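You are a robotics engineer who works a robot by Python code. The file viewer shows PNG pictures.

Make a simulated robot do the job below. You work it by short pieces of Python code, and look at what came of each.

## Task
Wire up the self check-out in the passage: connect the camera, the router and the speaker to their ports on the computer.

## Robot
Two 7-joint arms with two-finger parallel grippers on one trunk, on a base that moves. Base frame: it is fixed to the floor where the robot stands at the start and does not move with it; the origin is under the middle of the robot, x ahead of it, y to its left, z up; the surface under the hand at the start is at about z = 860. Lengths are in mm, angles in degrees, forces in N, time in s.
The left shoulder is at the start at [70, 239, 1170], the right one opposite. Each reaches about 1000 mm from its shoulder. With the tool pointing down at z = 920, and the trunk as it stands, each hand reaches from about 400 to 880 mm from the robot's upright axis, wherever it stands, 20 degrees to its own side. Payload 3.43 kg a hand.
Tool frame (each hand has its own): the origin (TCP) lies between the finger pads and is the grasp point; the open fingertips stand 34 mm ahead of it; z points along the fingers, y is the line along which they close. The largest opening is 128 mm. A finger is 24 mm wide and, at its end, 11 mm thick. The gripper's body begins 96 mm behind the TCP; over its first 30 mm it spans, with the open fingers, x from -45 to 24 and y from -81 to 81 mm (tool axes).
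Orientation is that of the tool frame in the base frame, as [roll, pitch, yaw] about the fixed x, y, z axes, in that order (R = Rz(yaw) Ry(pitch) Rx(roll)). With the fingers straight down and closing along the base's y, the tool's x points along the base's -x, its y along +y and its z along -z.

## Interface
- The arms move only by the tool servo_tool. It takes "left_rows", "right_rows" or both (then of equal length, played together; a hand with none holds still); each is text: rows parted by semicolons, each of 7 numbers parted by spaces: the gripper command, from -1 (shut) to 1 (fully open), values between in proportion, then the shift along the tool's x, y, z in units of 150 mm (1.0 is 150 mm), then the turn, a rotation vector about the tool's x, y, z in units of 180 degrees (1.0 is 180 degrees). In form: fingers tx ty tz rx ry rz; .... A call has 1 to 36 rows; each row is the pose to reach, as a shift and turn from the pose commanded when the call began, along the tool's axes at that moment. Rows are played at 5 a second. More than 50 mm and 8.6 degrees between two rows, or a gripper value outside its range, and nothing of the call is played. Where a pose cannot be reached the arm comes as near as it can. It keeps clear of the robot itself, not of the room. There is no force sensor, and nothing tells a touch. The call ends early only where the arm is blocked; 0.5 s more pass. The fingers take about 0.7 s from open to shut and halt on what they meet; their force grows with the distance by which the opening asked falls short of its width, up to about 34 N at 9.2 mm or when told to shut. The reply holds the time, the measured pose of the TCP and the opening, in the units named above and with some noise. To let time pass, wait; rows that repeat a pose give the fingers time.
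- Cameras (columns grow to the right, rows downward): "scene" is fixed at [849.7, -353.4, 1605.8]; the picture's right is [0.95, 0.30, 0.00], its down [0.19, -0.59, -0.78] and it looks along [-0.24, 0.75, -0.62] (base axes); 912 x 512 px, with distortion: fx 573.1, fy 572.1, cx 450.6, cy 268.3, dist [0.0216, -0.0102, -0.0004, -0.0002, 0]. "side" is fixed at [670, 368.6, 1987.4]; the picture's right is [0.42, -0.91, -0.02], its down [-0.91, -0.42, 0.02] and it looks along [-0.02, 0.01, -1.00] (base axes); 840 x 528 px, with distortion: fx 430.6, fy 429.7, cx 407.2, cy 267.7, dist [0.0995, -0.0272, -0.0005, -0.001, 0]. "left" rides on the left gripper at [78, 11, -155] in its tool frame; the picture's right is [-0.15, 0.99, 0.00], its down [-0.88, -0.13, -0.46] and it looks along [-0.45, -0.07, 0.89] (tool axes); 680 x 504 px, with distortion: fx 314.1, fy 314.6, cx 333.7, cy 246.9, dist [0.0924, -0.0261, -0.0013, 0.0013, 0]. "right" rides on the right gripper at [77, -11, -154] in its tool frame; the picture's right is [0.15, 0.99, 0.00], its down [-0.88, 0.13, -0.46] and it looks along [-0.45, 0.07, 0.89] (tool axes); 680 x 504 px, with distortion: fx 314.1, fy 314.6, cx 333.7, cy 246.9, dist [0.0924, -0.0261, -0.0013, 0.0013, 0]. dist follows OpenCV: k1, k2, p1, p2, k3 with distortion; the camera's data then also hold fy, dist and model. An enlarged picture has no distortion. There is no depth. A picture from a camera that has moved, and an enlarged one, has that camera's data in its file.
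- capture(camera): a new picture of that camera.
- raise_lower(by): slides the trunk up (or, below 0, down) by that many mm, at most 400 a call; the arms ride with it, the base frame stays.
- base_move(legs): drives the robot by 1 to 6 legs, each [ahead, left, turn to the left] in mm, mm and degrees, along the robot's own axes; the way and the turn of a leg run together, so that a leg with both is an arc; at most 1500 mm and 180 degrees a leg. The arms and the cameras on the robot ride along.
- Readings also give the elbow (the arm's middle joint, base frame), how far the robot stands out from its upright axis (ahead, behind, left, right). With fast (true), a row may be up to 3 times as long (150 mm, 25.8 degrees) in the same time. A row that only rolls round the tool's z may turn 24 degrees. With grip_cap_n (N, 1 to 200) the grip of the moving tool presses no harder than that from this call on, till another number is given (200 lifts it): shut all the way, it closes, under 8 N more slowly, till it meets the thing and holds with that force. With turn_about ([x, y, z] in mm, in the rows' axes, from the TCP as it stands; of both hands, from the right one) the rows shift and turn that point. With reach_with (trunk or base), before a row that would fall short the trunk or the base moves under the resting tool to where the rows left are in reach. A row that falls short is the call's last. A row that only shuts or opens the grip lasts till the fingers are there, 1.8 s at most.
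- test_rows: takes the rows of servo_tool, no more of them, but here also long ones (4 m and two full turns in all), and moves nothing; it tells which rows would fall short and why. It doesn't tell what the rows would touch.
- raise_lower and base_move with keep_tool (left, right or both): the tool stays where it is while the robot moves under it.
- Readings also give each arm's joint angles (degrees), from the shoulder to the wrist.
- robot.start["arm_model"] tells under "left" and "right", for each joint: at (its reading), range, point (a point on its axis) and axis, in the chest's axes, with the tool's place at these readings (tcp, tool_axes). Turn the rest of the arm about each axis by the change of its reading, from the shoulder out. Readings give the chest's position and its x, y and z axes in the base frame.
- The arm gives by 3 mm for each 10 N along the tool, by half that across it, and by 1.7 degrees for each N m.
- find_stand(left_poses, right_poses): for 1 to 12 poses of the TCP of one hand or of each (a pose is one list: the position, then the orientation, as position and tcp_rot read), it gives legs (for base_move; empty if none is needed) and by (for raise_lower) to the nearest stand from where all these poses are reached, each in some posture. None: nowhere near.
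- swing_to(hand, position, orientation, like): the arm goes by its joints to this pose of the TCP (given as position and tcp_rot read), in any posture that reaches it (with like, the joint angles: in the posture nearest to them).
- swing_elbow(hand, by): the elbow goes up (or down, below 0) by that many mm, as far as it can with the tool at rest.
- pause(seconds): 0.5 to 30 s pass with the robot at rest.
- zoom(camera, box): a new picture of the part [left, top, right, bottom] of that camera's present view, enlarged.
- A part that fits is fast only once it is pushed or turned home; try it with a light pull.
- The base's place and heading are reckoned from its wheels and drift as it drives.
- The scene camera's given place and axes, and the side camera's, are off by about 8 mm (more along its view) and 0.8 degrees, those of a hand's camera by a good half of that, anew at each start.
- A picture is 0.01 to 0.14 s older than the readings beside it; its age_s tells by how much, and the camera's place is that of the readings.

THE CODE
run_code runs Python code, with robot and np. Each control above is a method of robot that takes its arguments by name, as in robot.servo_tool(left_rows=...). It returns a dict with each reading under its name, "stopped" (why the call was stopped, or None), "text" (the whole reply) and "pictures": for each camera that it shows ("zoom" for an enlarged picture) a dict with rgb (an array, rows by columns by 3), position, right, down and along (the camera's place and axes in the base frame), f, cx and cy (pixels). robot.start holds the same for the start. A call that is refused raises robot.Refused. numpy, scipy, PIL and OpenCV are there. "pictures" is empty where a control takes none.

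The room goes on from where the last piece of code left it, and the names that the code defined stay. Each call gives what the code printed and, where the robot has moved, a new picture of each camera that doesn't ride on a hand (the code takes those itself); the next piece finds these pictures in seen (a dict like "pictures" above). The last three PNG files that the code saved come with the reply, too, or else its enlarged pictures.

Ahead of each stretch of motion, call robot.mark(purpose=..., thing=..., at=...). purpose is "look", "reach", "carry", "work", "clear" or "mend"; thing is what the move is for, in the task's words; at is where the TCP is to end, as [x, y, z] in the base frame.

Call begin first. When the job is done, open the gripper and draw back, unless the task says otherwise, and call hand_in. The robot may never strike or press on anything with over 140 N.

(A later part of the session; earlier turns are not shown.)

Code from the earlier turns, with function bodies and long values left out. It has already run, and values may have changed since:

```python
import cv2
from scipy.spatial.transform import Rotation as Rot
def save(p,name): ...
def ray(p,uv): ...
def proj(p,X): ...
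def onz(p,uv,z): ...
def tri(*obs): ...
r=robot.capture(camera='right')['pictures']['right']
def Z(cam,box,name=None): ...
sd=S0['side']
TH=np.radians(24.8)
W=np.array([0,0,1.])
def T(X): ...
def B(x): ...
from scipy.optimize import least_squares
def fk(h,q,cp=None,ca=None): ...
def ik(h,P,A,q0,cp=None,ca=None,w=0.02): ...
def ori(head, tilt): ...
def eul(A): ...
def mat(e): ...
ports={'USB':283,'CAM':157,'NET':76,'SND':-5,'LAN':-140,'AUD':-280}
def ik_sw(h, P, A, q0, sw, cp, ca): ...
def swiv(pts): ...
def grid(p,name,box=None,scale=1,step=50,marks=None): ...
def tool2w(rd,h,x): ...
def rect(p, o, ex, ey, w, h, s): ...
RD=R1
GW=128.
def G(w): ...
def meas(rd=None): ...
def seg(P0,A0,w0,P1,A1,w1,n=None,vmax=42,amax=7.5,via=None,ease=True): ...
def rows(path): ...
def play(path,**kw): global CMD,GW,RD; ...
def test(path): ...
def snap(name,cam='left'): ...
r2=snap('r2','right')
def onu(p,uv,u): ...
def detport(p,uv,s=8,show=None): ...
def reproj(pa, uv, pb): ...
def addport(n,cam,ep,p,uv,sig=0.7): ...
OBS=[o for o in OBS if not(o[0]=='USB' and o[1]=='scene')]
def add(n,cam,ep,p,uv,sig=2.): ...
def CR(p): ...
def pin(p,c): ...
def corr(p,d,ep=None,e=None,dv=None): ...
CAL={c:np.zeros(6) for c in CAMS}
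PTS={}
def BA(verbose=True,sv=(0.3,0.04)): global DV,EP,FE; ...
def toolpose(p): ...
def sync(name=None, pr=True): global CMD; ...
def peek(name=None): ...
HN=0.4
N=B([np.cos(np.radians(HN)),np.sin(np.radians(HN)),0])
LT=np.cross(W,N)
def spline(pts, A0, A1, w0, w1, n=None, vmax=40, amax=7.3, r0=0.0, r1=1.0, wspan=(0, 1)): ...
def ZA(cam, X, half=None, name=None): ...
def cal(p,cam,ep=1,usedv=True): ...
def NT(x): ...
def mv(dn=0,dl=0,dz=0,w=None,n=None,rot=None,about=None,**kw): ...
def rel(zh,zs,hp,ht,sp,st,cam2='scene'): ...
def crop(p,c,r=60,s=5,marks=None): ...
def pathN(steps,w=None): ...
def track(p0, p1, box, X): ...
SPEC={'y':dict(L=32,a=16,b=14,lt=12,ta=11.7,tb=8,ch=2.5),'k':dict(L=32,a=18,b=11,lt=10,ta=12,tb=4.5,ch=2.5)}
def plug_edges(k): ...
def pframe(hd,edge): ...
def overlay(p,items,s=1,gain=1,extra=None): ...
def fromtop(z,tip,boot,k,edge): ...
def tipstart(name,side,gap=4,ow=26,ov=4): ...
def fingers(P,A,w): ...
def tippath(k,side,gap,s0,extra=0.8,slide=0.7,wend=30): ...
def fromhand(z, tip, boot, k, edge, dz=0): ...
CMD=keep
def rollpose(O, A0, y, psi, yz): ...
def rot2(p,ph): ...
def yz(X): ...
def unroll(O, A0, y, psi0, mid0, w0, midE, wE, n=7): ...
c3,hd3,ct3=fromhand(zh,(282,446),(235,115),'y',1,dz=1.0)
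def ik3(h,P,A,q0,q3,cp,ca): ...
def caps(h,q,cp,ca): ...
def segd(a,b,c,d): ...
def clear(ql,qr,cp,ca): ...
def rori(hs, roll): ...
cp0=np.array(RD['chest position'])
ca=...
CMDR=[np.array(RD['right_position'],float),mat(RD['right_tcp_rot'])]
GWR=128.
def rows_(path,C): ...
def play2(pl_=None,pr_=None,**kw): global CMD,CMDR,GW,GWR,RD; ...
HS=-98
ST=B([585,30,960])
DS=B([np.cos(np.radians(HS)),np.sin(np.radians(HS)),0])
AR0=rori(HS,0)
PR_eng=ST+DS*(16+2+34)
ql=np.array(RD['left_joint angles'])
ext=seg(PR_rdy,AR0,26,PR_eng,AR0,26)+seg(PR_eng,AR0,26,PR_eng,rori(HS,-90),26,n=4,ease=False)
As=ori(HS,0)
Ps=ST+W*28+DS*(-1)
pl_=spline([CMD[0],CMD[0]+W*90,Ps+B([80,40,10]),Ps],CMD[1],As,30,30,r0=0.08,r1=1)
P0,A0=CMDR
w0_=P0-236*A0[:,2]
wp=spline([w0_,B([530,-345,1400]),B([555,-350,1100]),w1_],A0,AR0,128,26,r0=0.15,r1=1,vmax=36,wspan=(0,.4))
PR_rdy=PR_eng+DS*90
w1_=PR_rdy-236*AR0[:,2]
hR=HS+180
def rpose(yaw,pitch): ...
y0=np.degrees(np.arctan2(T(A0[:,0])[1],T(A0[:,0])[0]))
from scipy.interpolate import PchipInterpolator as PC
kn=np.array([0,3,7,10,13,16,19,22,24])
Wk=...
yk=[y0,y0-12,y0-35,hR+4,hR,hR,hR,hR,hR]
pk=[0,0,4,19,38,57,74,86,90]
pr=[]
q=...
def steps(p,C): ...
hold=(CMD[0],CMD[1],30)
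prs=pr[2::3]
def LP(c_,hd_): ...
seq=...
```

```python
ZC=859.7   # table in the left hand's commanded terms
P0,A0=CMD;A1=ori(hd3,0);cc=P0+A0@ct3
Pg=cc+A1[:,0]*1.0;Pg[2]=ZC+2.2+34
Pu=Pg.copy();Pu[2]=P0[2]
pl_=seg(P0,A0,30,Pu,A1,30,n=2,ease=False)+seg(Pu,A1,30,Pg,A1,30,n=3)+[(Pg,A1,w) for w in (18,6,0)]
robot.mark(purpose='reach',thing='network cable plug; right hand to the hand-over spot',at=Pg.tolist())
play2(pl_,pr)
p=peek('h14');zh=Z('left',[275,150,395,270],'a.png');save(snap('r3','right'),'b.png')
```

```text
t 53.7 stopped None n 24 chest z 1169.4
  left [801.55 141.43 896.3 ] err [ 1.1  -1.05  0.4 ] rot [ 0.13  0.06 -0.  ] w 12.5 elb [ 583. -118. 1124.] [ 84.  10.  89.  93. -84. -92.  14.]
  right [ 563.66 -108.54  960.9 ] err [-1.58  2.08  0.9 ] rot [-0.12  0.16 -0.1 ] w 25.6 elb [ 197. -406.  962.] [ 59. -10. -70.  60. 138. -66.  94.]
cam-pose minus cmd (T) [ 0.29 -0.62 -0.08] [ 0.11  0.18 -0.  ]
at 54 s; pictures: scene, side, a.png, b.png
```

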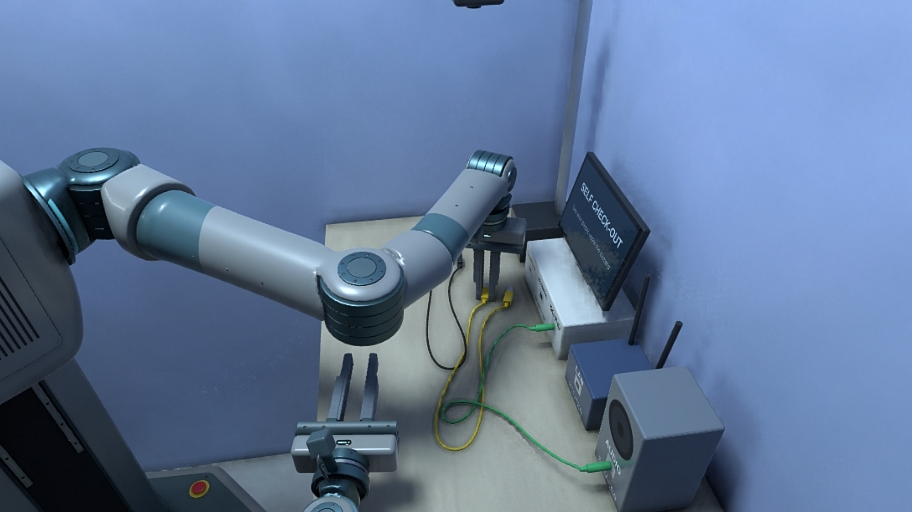

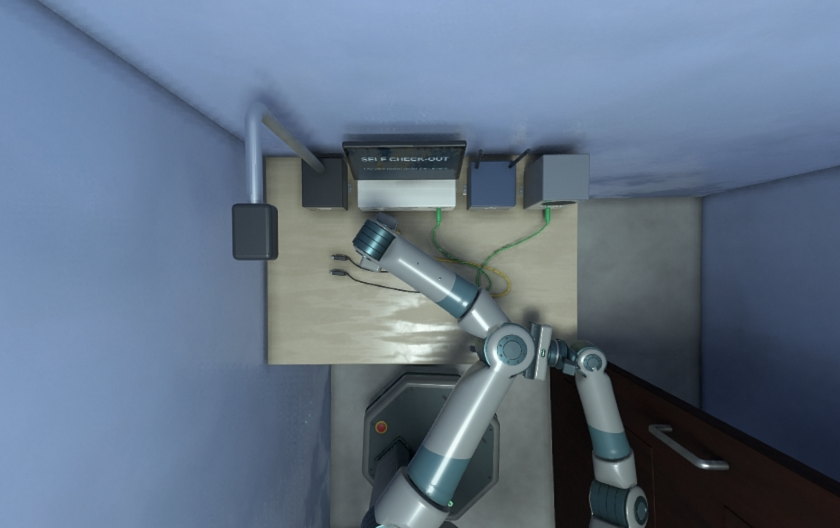

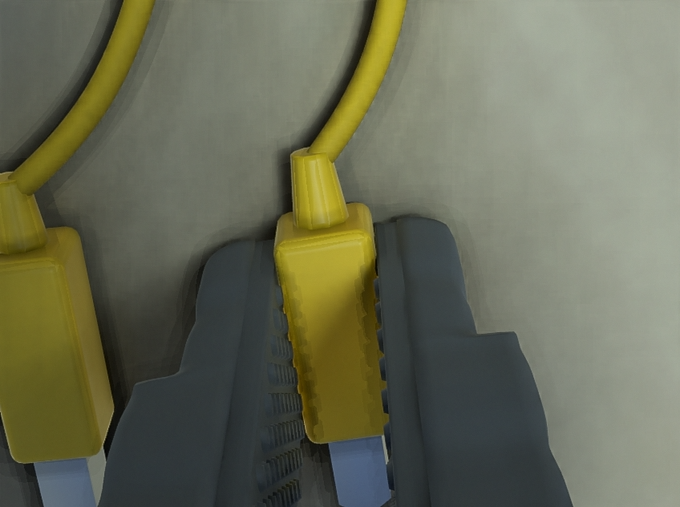

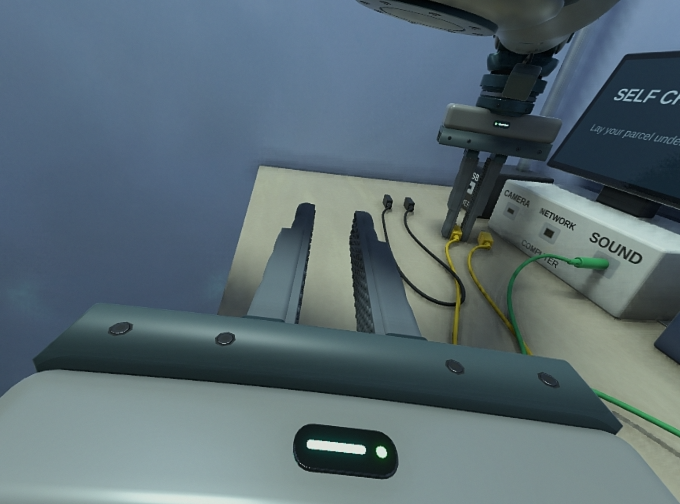

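```python
def to_station(ctz):
    As=ori(HS,0);Ps=ST+W*ctz-DS*1;P0,A0=CMD
    hd0=np.degrees(np.arctan2(T(-A0[:,0])[1],T(-A0[:,0])[0]))
    for n in (17,29):
        pp=spline([P0,P0+W*100,Ps+B([90,70,15]),Ps+B([10,45,0]),Ps],A0,A0,0,0,n=n)
        t=np.arange(1,n+1)/n;f=np.cumsum(np.clip(np.minimum((t-0.06)/.15,(1.02-t)/.15),0,1));f/=f[-1]
        pp=[(P,ori(hd0+(HS-hd0)*fi,0),0) for (P,_,_),fi in zip(pp,f)]
        print(n,steps(pp,CMD));yield pp
def go_station(ctz,thing):
    for pp in to_station(ctz):
        t=robot.test_rows(left_rows=rows_(pp,CMD))['text'];assert t=='every row is in reach',t
        robot.mark(purpose='carry',thing=thing+' to the right hand',at=pp[-1][0].tolist())
        try: play2(pp);return
        except robot.Refused as e: print('refused',e)
go_station(28.2,'network cable plug')
p=peek('h15');save(p,'a.png');rr=snap('r4','right');save(rr,'b.png');zs=ZA('scene',ST+DS*50,half=70,name='c.png')
```

```text
17 (np.float64(22.76394316851126), np.float64(12.22981867882277))
refused row 3 steps farther than a row can; nothing moved
29 (np.float64(13.34606701893516), np.float64(7.145966502312635))
t 60.0 stopped None n 29 chest z 1170.3
  left [585.24  31.86 987.  ] err [ 0.1   0.87 -1.2 ] rot [-0.14  0.42 -0.1 ] w 12.5 elb [ 425. -265. 1211.] [  95.  -19.   85.  133.  -98.  -92. -166.]
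  right [ 563.56 -108.27  960.9 ] err [-1.68  2.35  0.9 ] rot [-0.17  0.25  0.1 ] w 25.6 elb [ 196. -406.  965.] [ 59. -10. -70.  60. 139. -66.  94.]
cam-pose minus cmd (T) [ 1.58 -0.06 -0.08] [-0.34  0.44 -0.09]
at 60 s; pictures: scene, side, a.png, b.png, c.png
```

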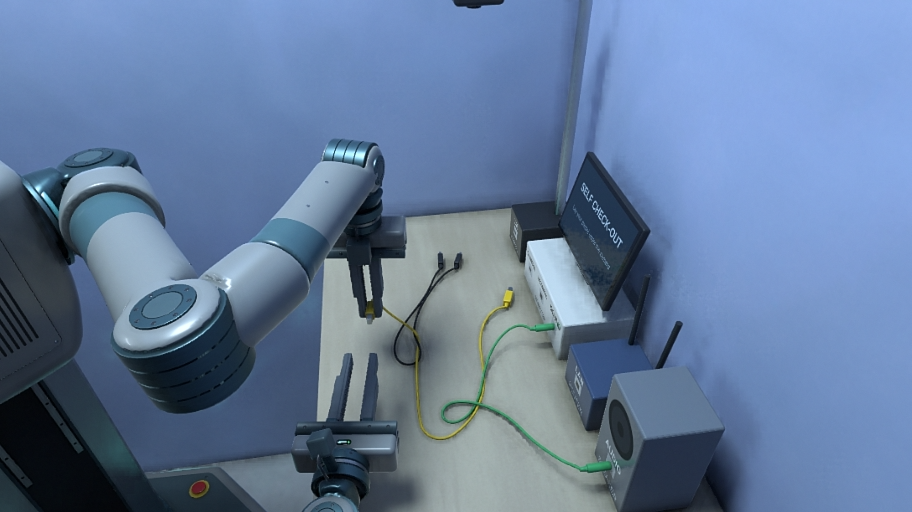

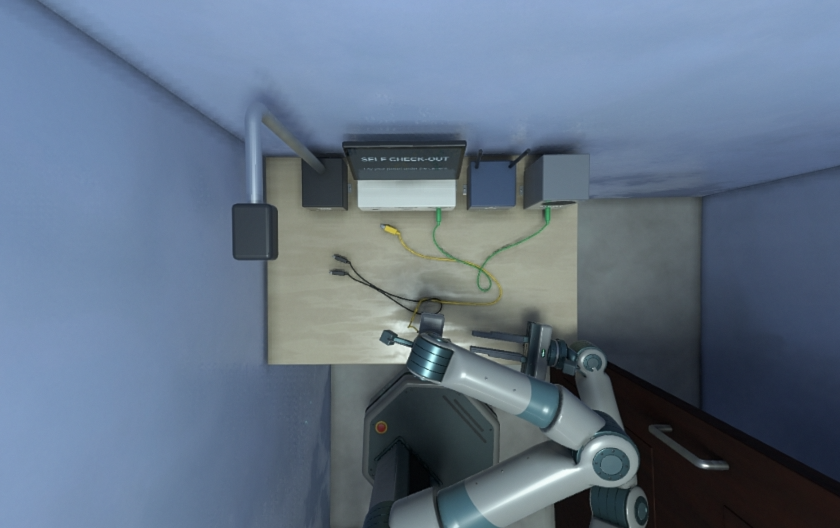

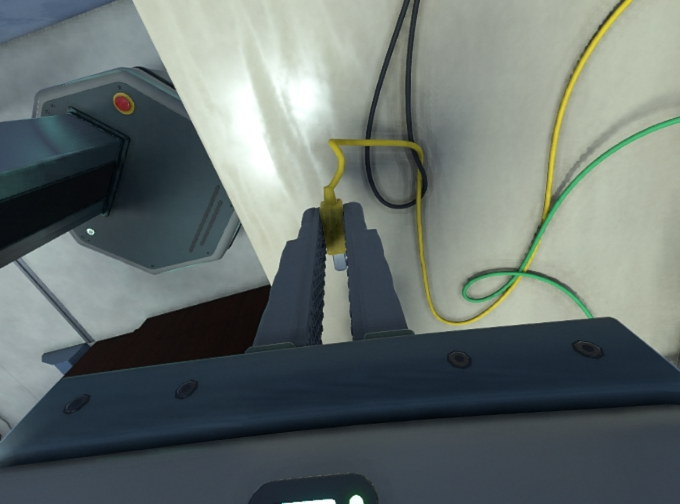

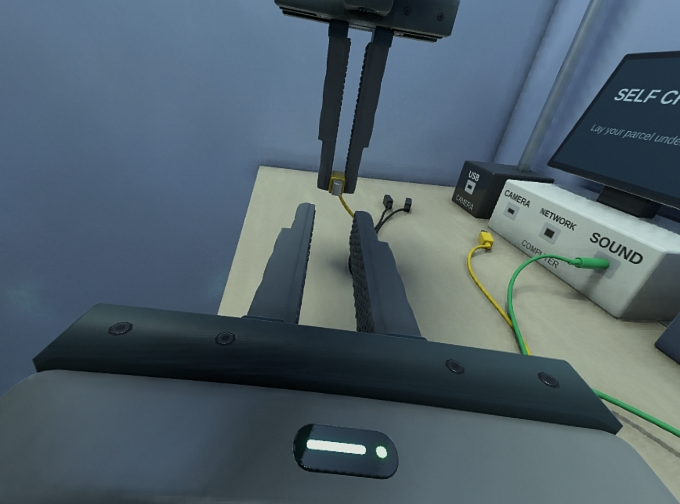

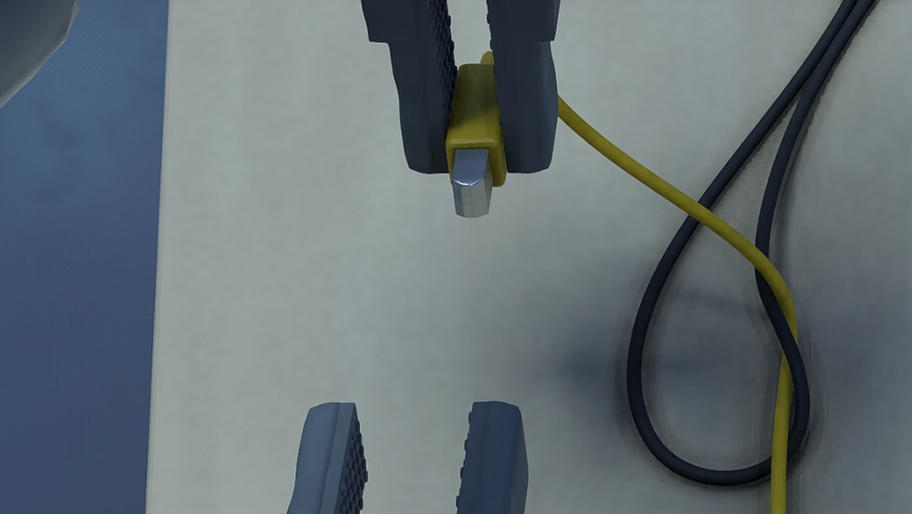

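```python
sh=[]
for n in ('USB','CAM','NET'):
    z=ZA('right',PTS[n]);addport(n,'right',1,z,proj(cal(z,'right'),PTS[n]),1.0);print(n,OBS[-1][4]-proj(cal(z,'right'),PTS[n]))
zr=Z('right',[280,160,400,250],'a.png')
zl=Z('left',[280,185,400,275],'b.png')
zs=ZA('scene',ST+DS*60,half=62,name='c.png')
print([s.std().round() for s in sh])
```

```text
USB [-4.66 -1.12]
CAM [-9.75 -0.85]
NET [-14.3   -1.11]
[np.float64(36.0), np.float64(35.0), np.float64(42.0)]
at 60 s; pictures: a.png, b.png, c.png
```

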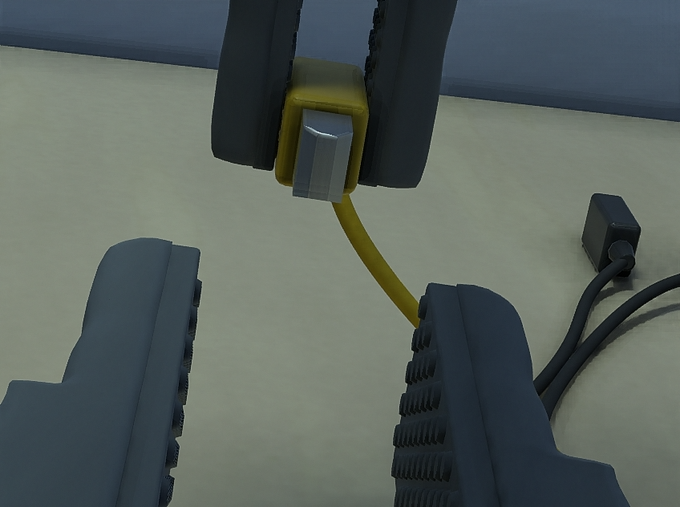

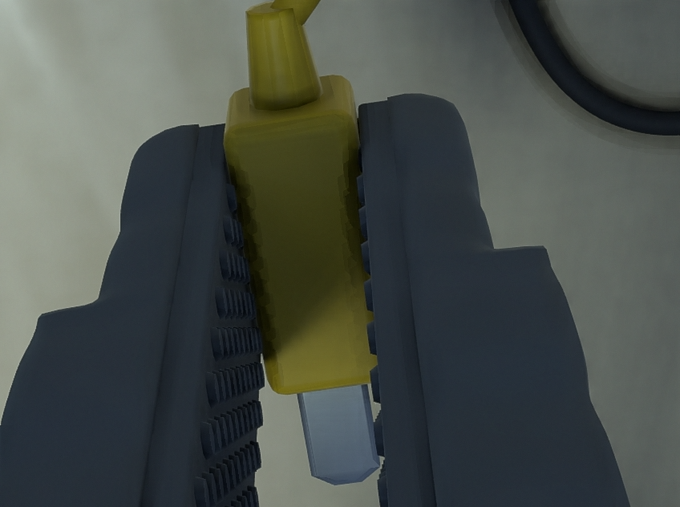

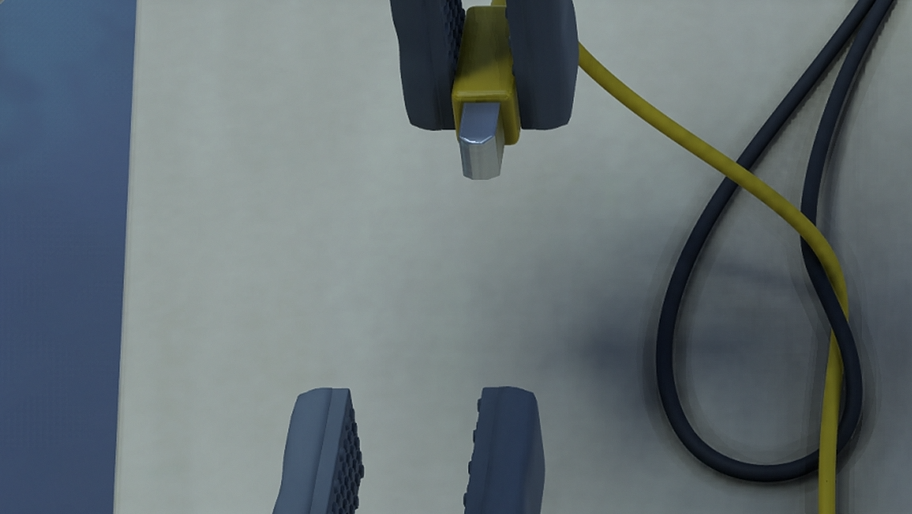

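```python
add('s_tf','right',1,zr,(325,139));add('s_tf','scene',None,zs,(479.5,144.5),1.5);add('s_tf','left',1,zl,(346,483))
for n,a,b in [('s_tb',(318,200),(480,179.5)),('s_r1',(200,249),(350,389)),('s_r2',(428,284),(483,387)),('s_l1',(273,169),(455,131)),('s_l2',(358,184),(520,130))]:
    add(n,'right',1,zr,a);add(n,'scene',None,zs,b,1.5)
BA(sv=(0.8,0.06),verbose=False)
print({k:v for k,v in CAL.items()})
for o in OBS[-16:]: print(o[0],o[1],(proj(cal(o[3],o[1]),PTS[o[0]])-o[4]).round(1),end='; ')
print()
LS=np.cross(W,DS)
def SF(X): return np.array([(X-ST)@DS,(X-ST)@LS,(X-ST)@W])
for n in ('s_tf','s_tb','s_r1','s_r2','s_l1','s_l2'): print(n,SF(PTS[n]))
print('cmd R tips',SF(CMDR[0]+34*CMDR[1][:,2]),'cmd L front corner',SF(CMD[0]+CMD[1]@[-12,0,34]))
for n in ports: print(n,T(PTS[n]))
```

```text
{'left': array([-0.27, -0.19,  1.77,  0.15, -0.11,  0.01]), 'right': array([  0.91,   0.61, -11.54,   0.05,  -0.06,  -0.58]), 'scene': array([-0.67,  4.  ,  6.44, -0.32,  0.45,  0.69]), 'side': array([ -0.29,  -1.34, -10.02,  -0.15,  -0.38,   0.07])}
USB right [-0.6  0.3]; CAM right [ 0.1 -0. ]; NET right [ 0.6 -0.1]; s_tf right [1.7 1.2]; s_tf scene [-1.7 -0.8]; s_tf left [0.3 0. ]; s_tb right [-0.7 -0.4]; s_tb scene [0.6 0.2]; s_r1 right [0.1 0.1]; s_r1 scene [-0.2 -0.1]; s_r2 right [0.2 0.2]; s_r2 scene [-0.3 -0.1]; s_l1 right [-1.  -0.5]; s_l1 scene [0.8 0.3]; s_l2 right [-1.4 -0.9]; s_l2 scene [1.1 0.5]; 
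s_tf [29.42  1.63  4.6 ]
s_tb [31.14  1.58 -4.61]
s_r1 [108.97 -14.5   12.57]
s_r2 [107.97  12.16  12.03]
s_l1 [14.55 -5.9  -5.79]
s_l2 [13.73  8.48 -6.38]
cmd R tips [108.   0.   0.] cmd L front corner [11.  -0.  -5.8]
USB [890.65 286.23 904.77]
CAM [891.07 161.2  905.1 ]
NET [891.34  81.29 905.3 ]
SND [891.73   1.18 905.41]
LAN [ 892.59 -128.54  905.52]
AUD [ 893.37 -268.48  905.87]
at 60 s; pictures: none, as the robot has not moved
```

```python
PRE=CMDR[0]-DS*88.3+LS*2.7-W*0.3
robot.mark(purpose='reach',thing='tongue of the network cable plug (right hand)',at=PRE.tolist())
play2(None,seg(*CMDR,26,PRE,AR0,22,n=5,via=PRE+DS*45))
zr=Z('right',[280,170,400,260],'a.png');zl=Z('left',[290,205,390,280],'b.png');zs=ZA('scene',ST+DS*20,half=45,name='c.png')
```

```text
t 61.9 stopped None n 5 chest z 1170.3
  left [585.75  31.07 987.5 ] err [ 0.61  0.08 -0.7 ] rot [-0.14  0.42 -0.  ] w 12.5 elb [ 429. -263. 1213.] [  95.  -19.   85.  133.  -98.  -92. -166.]
  right [577.47 -21.18 960.7 ] err [-2.73  2.38  1.  ] rot [-0.  -0.   0.3] w 22.8 elb [ 222. -357.  958.] [ 57. -17. -72.  58. 135. -61.  95.]
at 62 s; pictures: scene, side, a.png, b.png, c.png
```

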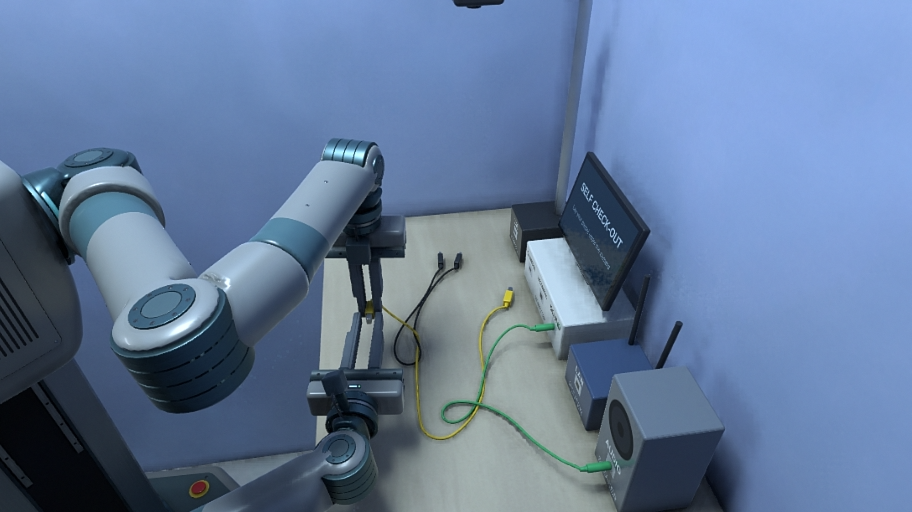

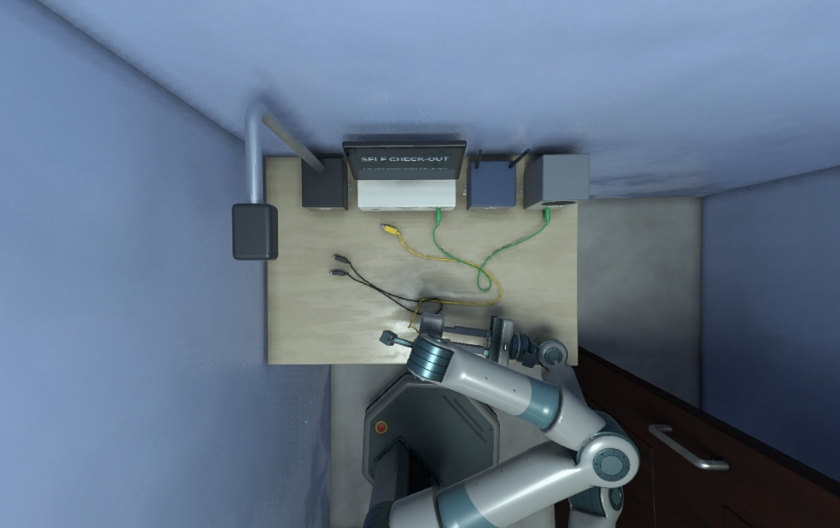

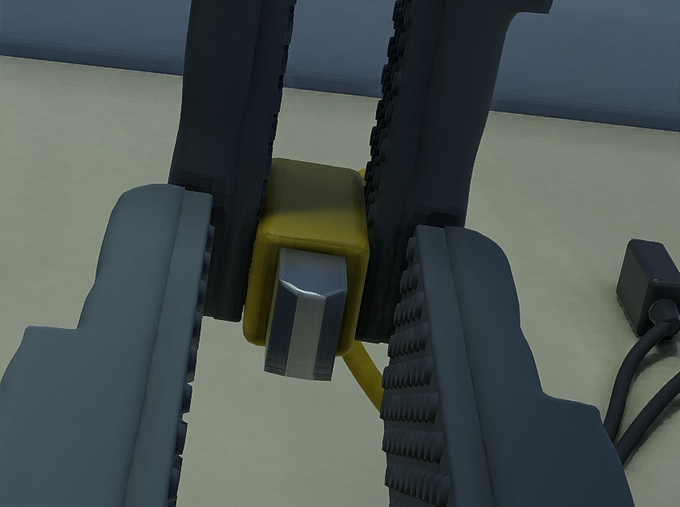

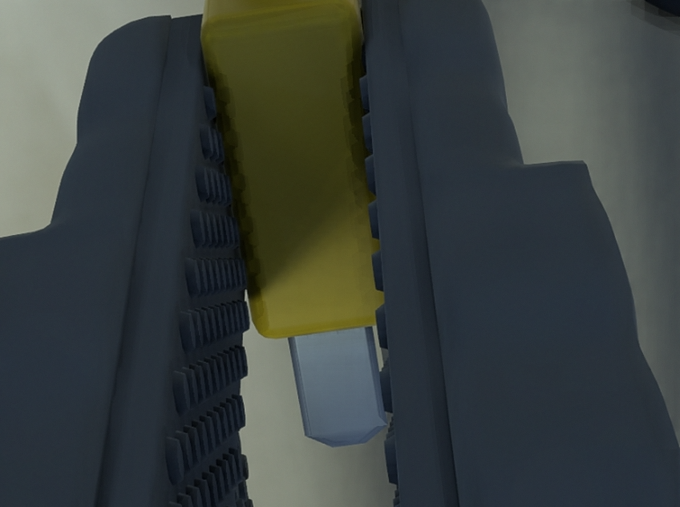

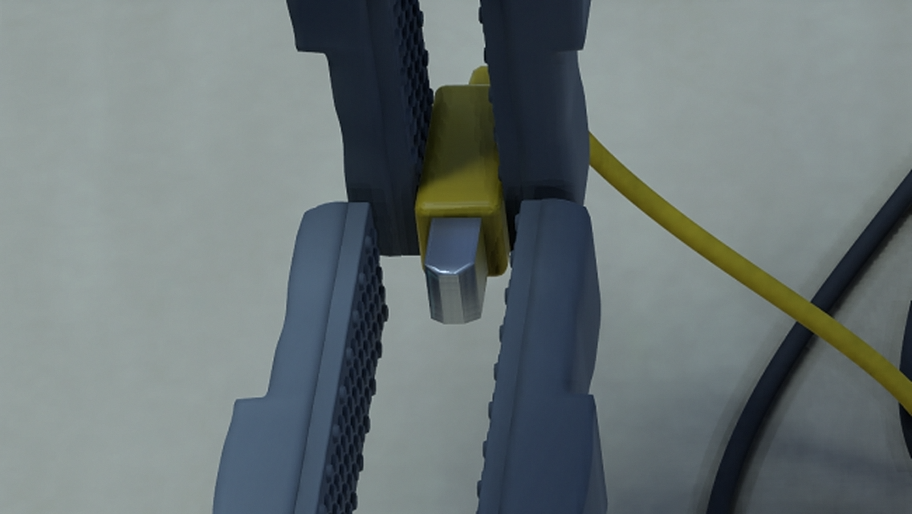

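```python
def station_rel(zr,zs,pts):
    a,b=cal(zr,'right'),cal(zs,'scene');X={}
    for n,u1,u2 in pts:
        X[n],e=tri((a,u1),(b,u2));print(n,SF(X[n]),e)
    mid=(X['r1']+X['r2'])/2-W*11.7;tc=(X['tf']+X['tb'])/2
    print('tongue front centre minus right fingertip centre',SF(tc)-SF(mid));return SF(tc)-SF(mid)
x=station_rel(zr,zs,[('r1',(212,194),(369,203)),('r2',(418,225),(521,201)),('tf',(310,298),(451,272)),('tb',(297,379),(454,322)),('root',(313,252),(456,218))])
```

```text
r1 [ 21.01 -11.62  12.56] [0.81, 0.81]
r2 [21.12 12.52 12.79] [0.85, 0.85]
tf [28.74  1.33  4.77] [0.62, 0.62]
tb [30.54  1.23 -4.61] [0.75, 0.75]
root [17.91  1.21  6.23] [0.8, 0.8]
tongue front centre minus right fingertip centre [ 8.57  0.83 -0.89]
at 62 s; pictures: none, as the robot has not moved
```

```python
AR1=rori(HS,-90)
def twist(thing):
    robot.mark(purpose='work',thing=thing+', quarter turn to match its port',at=CMDR[0].tolist())
    pl_=[(CMD[0],CMD[1],30)]*5
    pr_=[(CMDR[0],rori(HS,a),0) for a in (0,-22.5,-45,-67.5,-90)]
    play2(pl_,pr_)
PRE=CMDR[0]-DS*1.0+LS*0.8-W*0.5
play2(None,[(PRE,AR0,16),(PRE,AR0,0)])
assert 3<RD['right_width']<9
twist('network cable plug')
zr=Z('right',[280,170,400,260],'a.png');zl=Z('left',[280,165,400,280],'b.png');zs=ZA('scene',ST+DS*20,half=45,name='c.png')
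```

```text
t 62.6 stopped None n 2 chest z 1170.3
  left [585.84  31.25 987.5 ] err [ 0.7   0.26 -0.7 ] rot [-0.14  0.42 -0.  ] w 12.5 elb [ 429. -263. 1213.] [  95.  -19.   85.  133.  -98.  -92. -166.]
  right [577.93 -21.61 961.5 ] err [-3.2   1.07  2.3 ] rot [-0.1   0.02  0.4 ] w 6.8 elb [ 221. -354.  959.] [ 57. -18. -72.  58. 135. -61.  95.]
t 64.5 stopped None n 5 chest z 1169.8
  left [585.8   30.94 987.4 ] err [ 0.66 -0.05 -0.8 ] rot [-0.07  0.21 -0.  ] w 29.9 elb [ 423. -264. 1212.] [  95.  -20.   85.  134.  -98.  -92. -166.]
  right [578.15 -21.38 960.3 ] err [-2.98  1.3   1.1 ] rot [0.11 0.09 0.1 ] w 6.8 elb [ 214. -338.  940.] [ 53. -19. -64.  58. 126. -65.   9.]
at 65 s; pictures: scene, side, a.png, b.png, c.png
```

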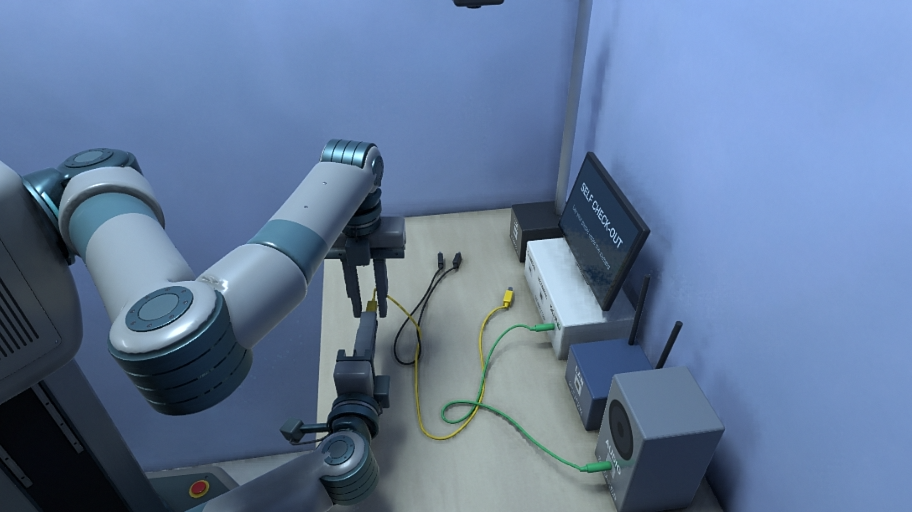

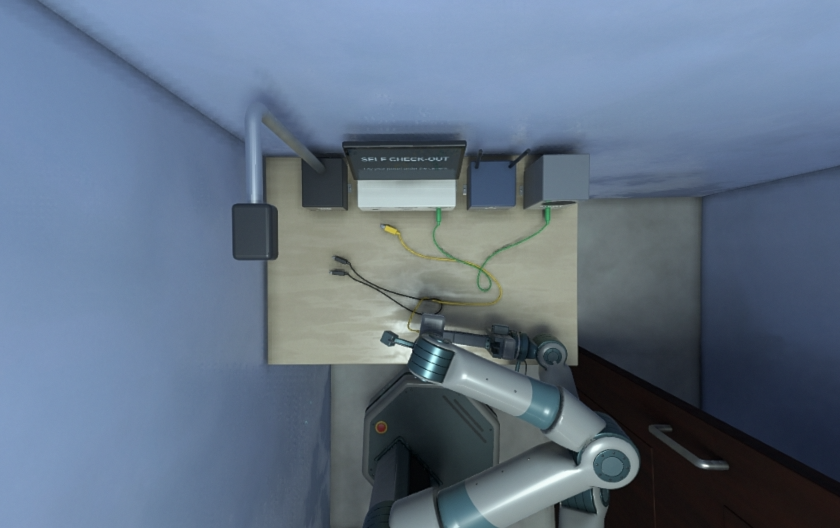

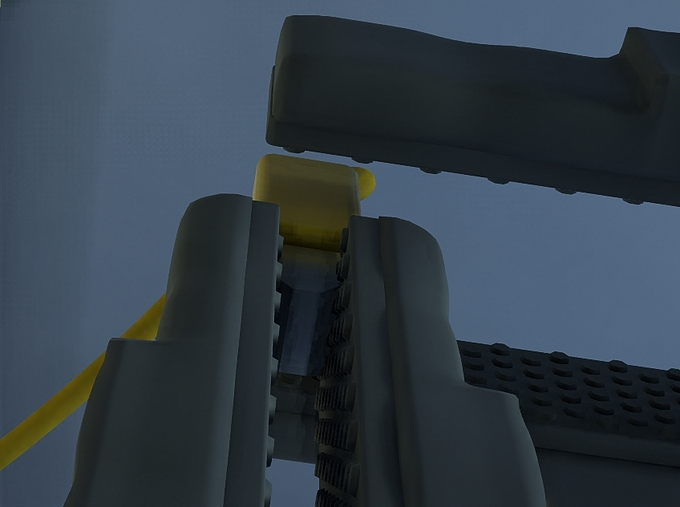

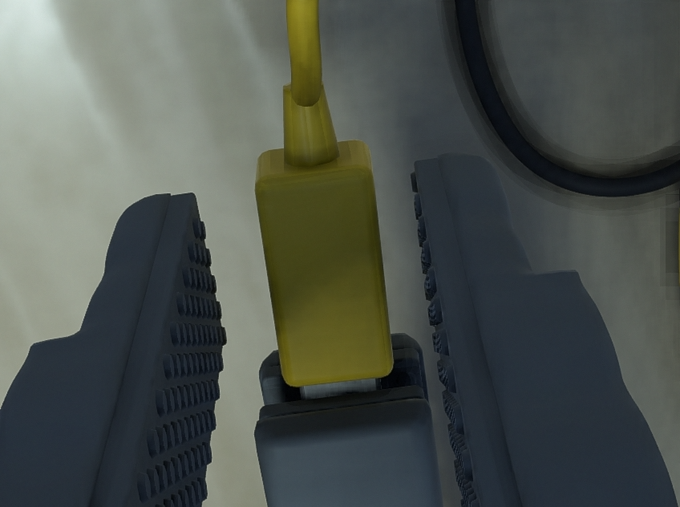

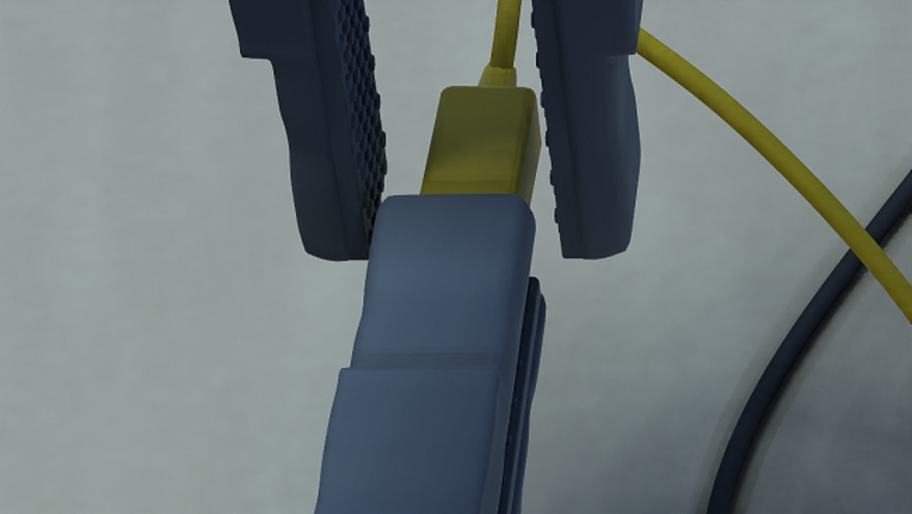

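```python
def regrip(dy,thing):
    P=CMD[0]+CMD[1][:,1]*dy
    robot.mark(purpose='reach',thing=thing,at=P.tolist())
    play2([(P,CMD[1],22),(P,CMD[1],0)])
def to_port(port,tipT,thing,gap=8,via=None,dz=0.6):
    A1=ori(HN,0);P1=PTS[port]+W*dz-gap*N-A1@np.array(tipT);P0,A0=CMD
    via=via or [P0+B([110,10,25]),P1-N*95+W*70]
    pp=spline([P0,*via,P1-N*55+W*3,P1],A0,A1,0,0,r0=0.0,r1=0.85,vmax=32,amax=7.6)
    PRr=PRE+DS*90
    pr_=[(CMDR[0],CMDR[1],24),(CMDR[0]+DS*8,CMDR[1],24),(CMDR[0]+DS*22,CMDR[1],24)]
    pr_+=seg(pr_[-1][0],CMDR[1],24,PRr,AR0,24,n=12,ease=False)
    pl_=[(P0,A0,0)]*2+pp
    n=max(len(pl_),len(pr_));a=pl_+[pl_[-1]]*(n-len(pl_));b=pr_+[pr_[-1]]*(n-len(pr_))
    print(steps(a,CMD),steps(b,CMDR))
    t=robot.test_rows(left_rows=rows_(a,CMD),right_rows=rows_(b,CMDR))['text'];assert t=='every row is in reach',t
    robot.mark(purpose='carry',thing=thing,at=P1.tolist())
    play2(a,b)
regrip(1.2,'network cable plug')
assert 13<RD['left_width']<17
to_port('LAN',(-29.5,0,28.2),'network cable plug to the LAN port of the router')
p=peek('h16');zh=Z('left',[300,215,390,300],'a.png');zs=ZA('scene',PTS['LAN']-15*N,half=40,name='b.png');save(p,'c.png')
```

```text
t 65.2 stopped None n 2 chest z 1169.8
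  left [586.07  29.6  987.5 ] err [-0.26 -1.22 -0.7 ] rot [-0.06  0.31 -0.1 ] w 14.9 elb [ 426. -264. 1210.] [  95.  -19.   85.  133.  -98.  -92. -165.]
  right [578.38 -21.59 960.2 ] err [-2.75  1.08  1.  ] rot [0.13 0.18 0.1 ] w 6.8 elb [ 214. -338.  940.] [ 53. -19. -64.  58. 126. -65.   9.]
(np.float64(21.95173960836128), np.float64(7.517188693659303)) (np.float64(13.999999999999991), np.float64(7.500000000000009))
t 70.3 stopped None n 22 chest z 1167.3
  left [ 856.72 -127.51  933.5 ] err [ 1.63  1.29 -0.82] rot [-0.1 -0.   0.1] w 14.9 elb [ 522. -197. 1160.] [ 88.  -4.  86.  68. -87. -93. -17.]
  right [ 565.75 -108.29  959.8 ] err [-2.85  3.51  0.6 ] rot [-0.06 -0.08  0.2 ] w 23.7 elb [ 197. -415.  971.] [ 61. -10. -74.  59. 144. -65.  92.]
cam-pose minus cmd (T) [ 2.42 -1.61  1.62] [-0.23  0.15  0.02]
at 70 s; pictures: scene, side, a.png, b.png, c.png
```

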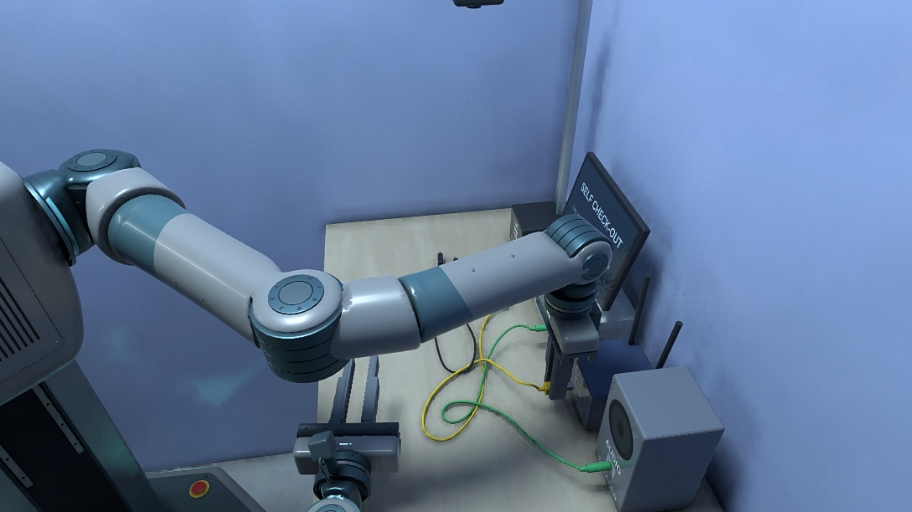

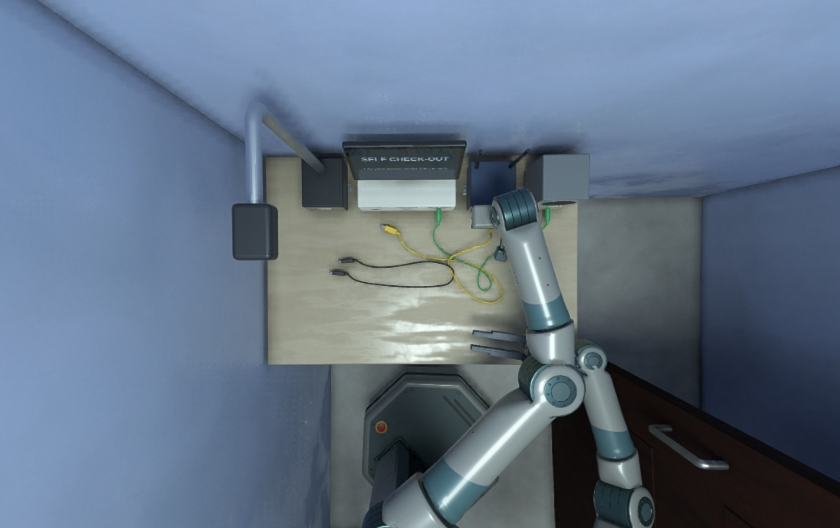

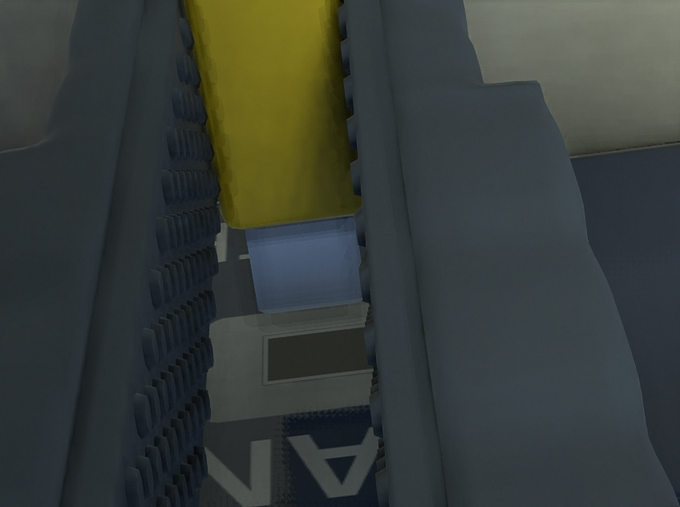

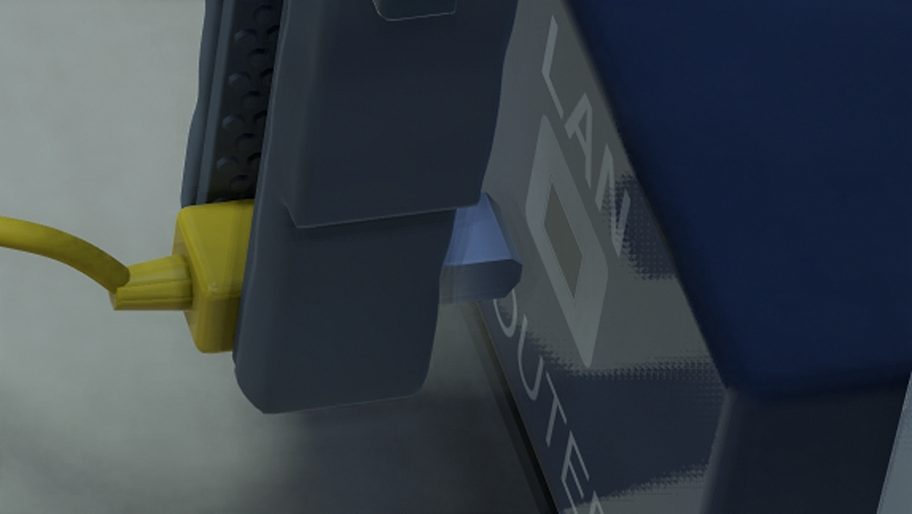

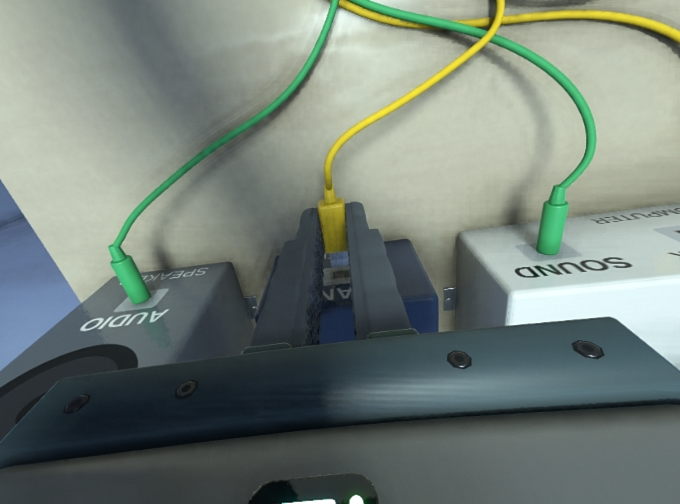

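```python
def crop2(p,x0,y0,x1,y1,s,marks=None,segs=None,tick=20):
    im=p['rgb'][y0:y1,x0:x1].astype(np.float32);lo,hi=np.percentile(im,[0.5,99.5]);im=(np.clip((im-lo)/(hi-lo),0,1)**0.8*255).astype(np.uint8)
    im=cv2.resize(im,None,fx=s,fy=s,interpolation=cv2.INTER_CUBIC)
    f=lambda m:tuple((((np.array(m)-[x0,y0]+.5)*s-.5)*16).round().astype(int))
    for m in (marks if marks is not None else []): cv2.circle(im,f(m),32,(255,0,0),-1,cv2.LINE_AA,4)
    for E in (segs or []):
        for a,b in proj(p,E.reshape(-1,3)).reshape(-1,2,2): cv2.line(im,f(a),f(b),(255,0,0),1,cv2.LINE_AA,4)
    for x in range((x0//tick+1)*tick,x1,tick):
        X=int((x-x0+.5)*s);cv2.line(im,(X,0),(X,6),(255,255,0),1);cv2.putText(im,str(x),(X-12,18),0,.4,(255,255,0),1)
    for y_ in range((y0//tick+1)*tick,y1,tick):
        Y=int((y_-y0+.5)*s);cv2.line(im,(0,Y),(6,Y),(255,255,0),1);cv2.putText(im,str(y_),(8,Y+4),0,.4,(255,255,0),1)
    return im
save(np.hstack([crop2(zh,230,260,390,400,4),crop2(zs,440,170,600,310,4)]),'a.png')
```

```text
at 70 s; pictures: a.png
```

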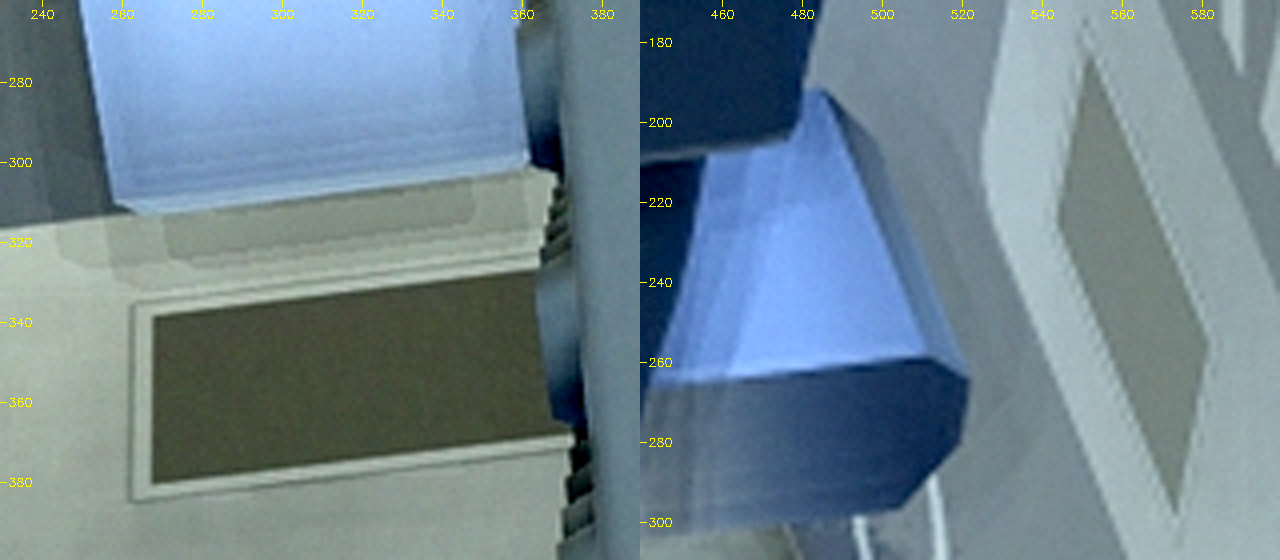

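```python
PORTSZ={'y':(13.2,9.3),'k':(13.5,6.0)}
def relfit(port,k,views):
    # views: (picture, camera, {port corner: px}, {tongue corner at the chamfer's start: px}); corners: t/b + n/f (near = right side)
    s=SPEC[k];pw,ph=PORTSZ[k];rowsA=[];y=[]
    off=lambda key,a,b:LT*(a/2 if key[1]=='f' else -a/2)+W*(b/2 if key[0]=='t' else -b/2)
    def f(x):
        res=[]
        for p,cam,pc,tc in views:
            c=cal(p,cam);sh=np.mean([np.array(uv)-proj(c,PTS[port]+off(key,pw,ph)) for key,uv in pc.items()],axis=0)
            sc_=np.linalg.norm(c['position']-PTS[port])/c['f']
            for key,uv in tc.items():
                res+=list((proj(c,PTS[port]+x[0]*N+x[1]*LT+x[2]*W+off(key,s['ta'],s['tb']))+sh-uv)*sc_)
        return res
    r_=least_squares(f,[-8,0,0]);print('chamfer ring minus port (N,L,Z)',r_.x,'res mm',r_.fun);return r_.x
x=relfit('LAN','y',[(zh,'left',{'bn':(267.5,338.5),'tn':(267.5,380)},{'tn':(257.5,310)}),
   (zs,'scene',{'tf':(551.5,183),'tn':(582,255),'bn':(573.5,297),'bf':(544,224)},{'tn':(511.5,258.5),'tf':(485,191.5),'bn':(504.5,296.5)})])
zb_=Z('left',[280,165,400,280])
SPEC['y'].update(L=31.5,lt=12,ch=2.0,ea=0.6,eb=2.2)
cen=PTS['LAN']+x[0]*N+x[1]*LT+x[2]*W-N*(10+15.75);it=[('y',cen,pframe(HN,0))]
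save(overlay(cal(zb_,'left'),it,1.5,1.6),'a.png');save(overlay(cal(zs,'scene'),it,1.4,1.6),'b.png')
```

```text
chamfer ring minus port (N,L,Z) [-9.81 -0.46  1.43] res mm [-0.04 -0.14  0.08 -0.05  0.04 -0.09 -0.01  0.06]
at 70 s; pictures: a.png, b.png
```

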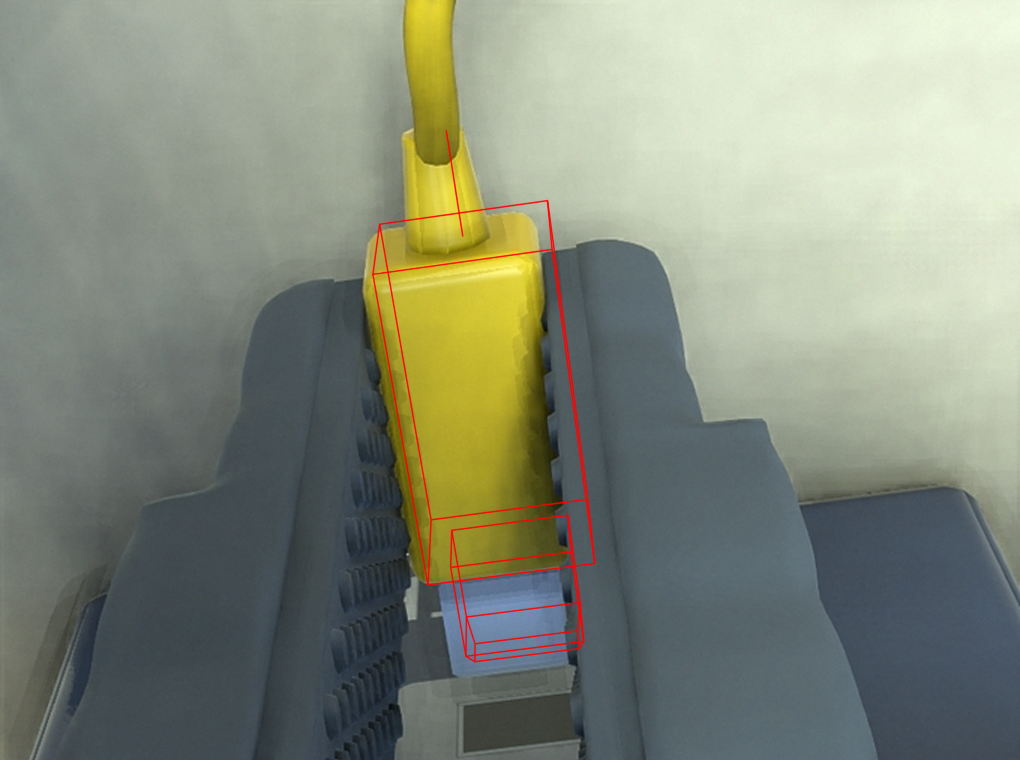

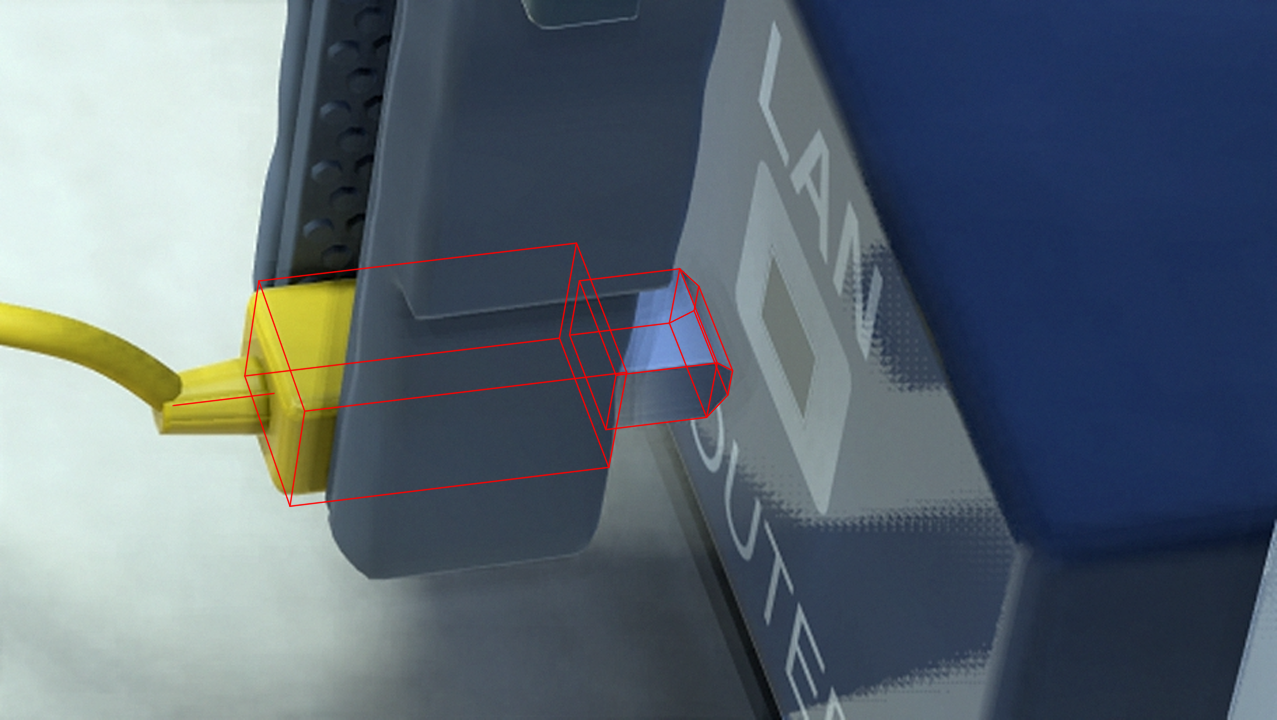

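```python
robot.mark(purpose='work',thing='network cable plug into the LAN port',at=(CMD[0]+20*N).tolist())
play2(pathN([(3,.45,-1.4),(6.5,.45,-1.4)]))
peek();zh=Z('left',[300,215,390,300]);zs=ZA('scene',PTS['LAN']-15*N,half=40)
save(np.hstack([crop2(zh,230,240,390,380,4),crop2(zs,440,170,600,310,4)]),'a.png')
```

```text
t 71.1 stopped None n 2 chest z 1167.3
  left [ 861.86 -128.56  932.6 ] err [ 0.27 -0.26 -0.32] rot [-0.   0.1  0. ] w 14.8 elb [ 520. -189. 1157.] [ 88.  -3.  86.  67. -87. -93. -16.]
  right [ 565.93 -108.15  959.8 ] err [-2.68  3.65  0.6 ] rot [-0.  -0.   0.1] w 23.7 elb [ 197. -415.  971.] [ 61. -10. -74.  59. 144. -65.  92.]
cam-pose minus cmd (T) [-0.44 -0.71  0.91] [-0.14  0.15 -0.01]
at 71 s; pictures: scene, side, a.png
```

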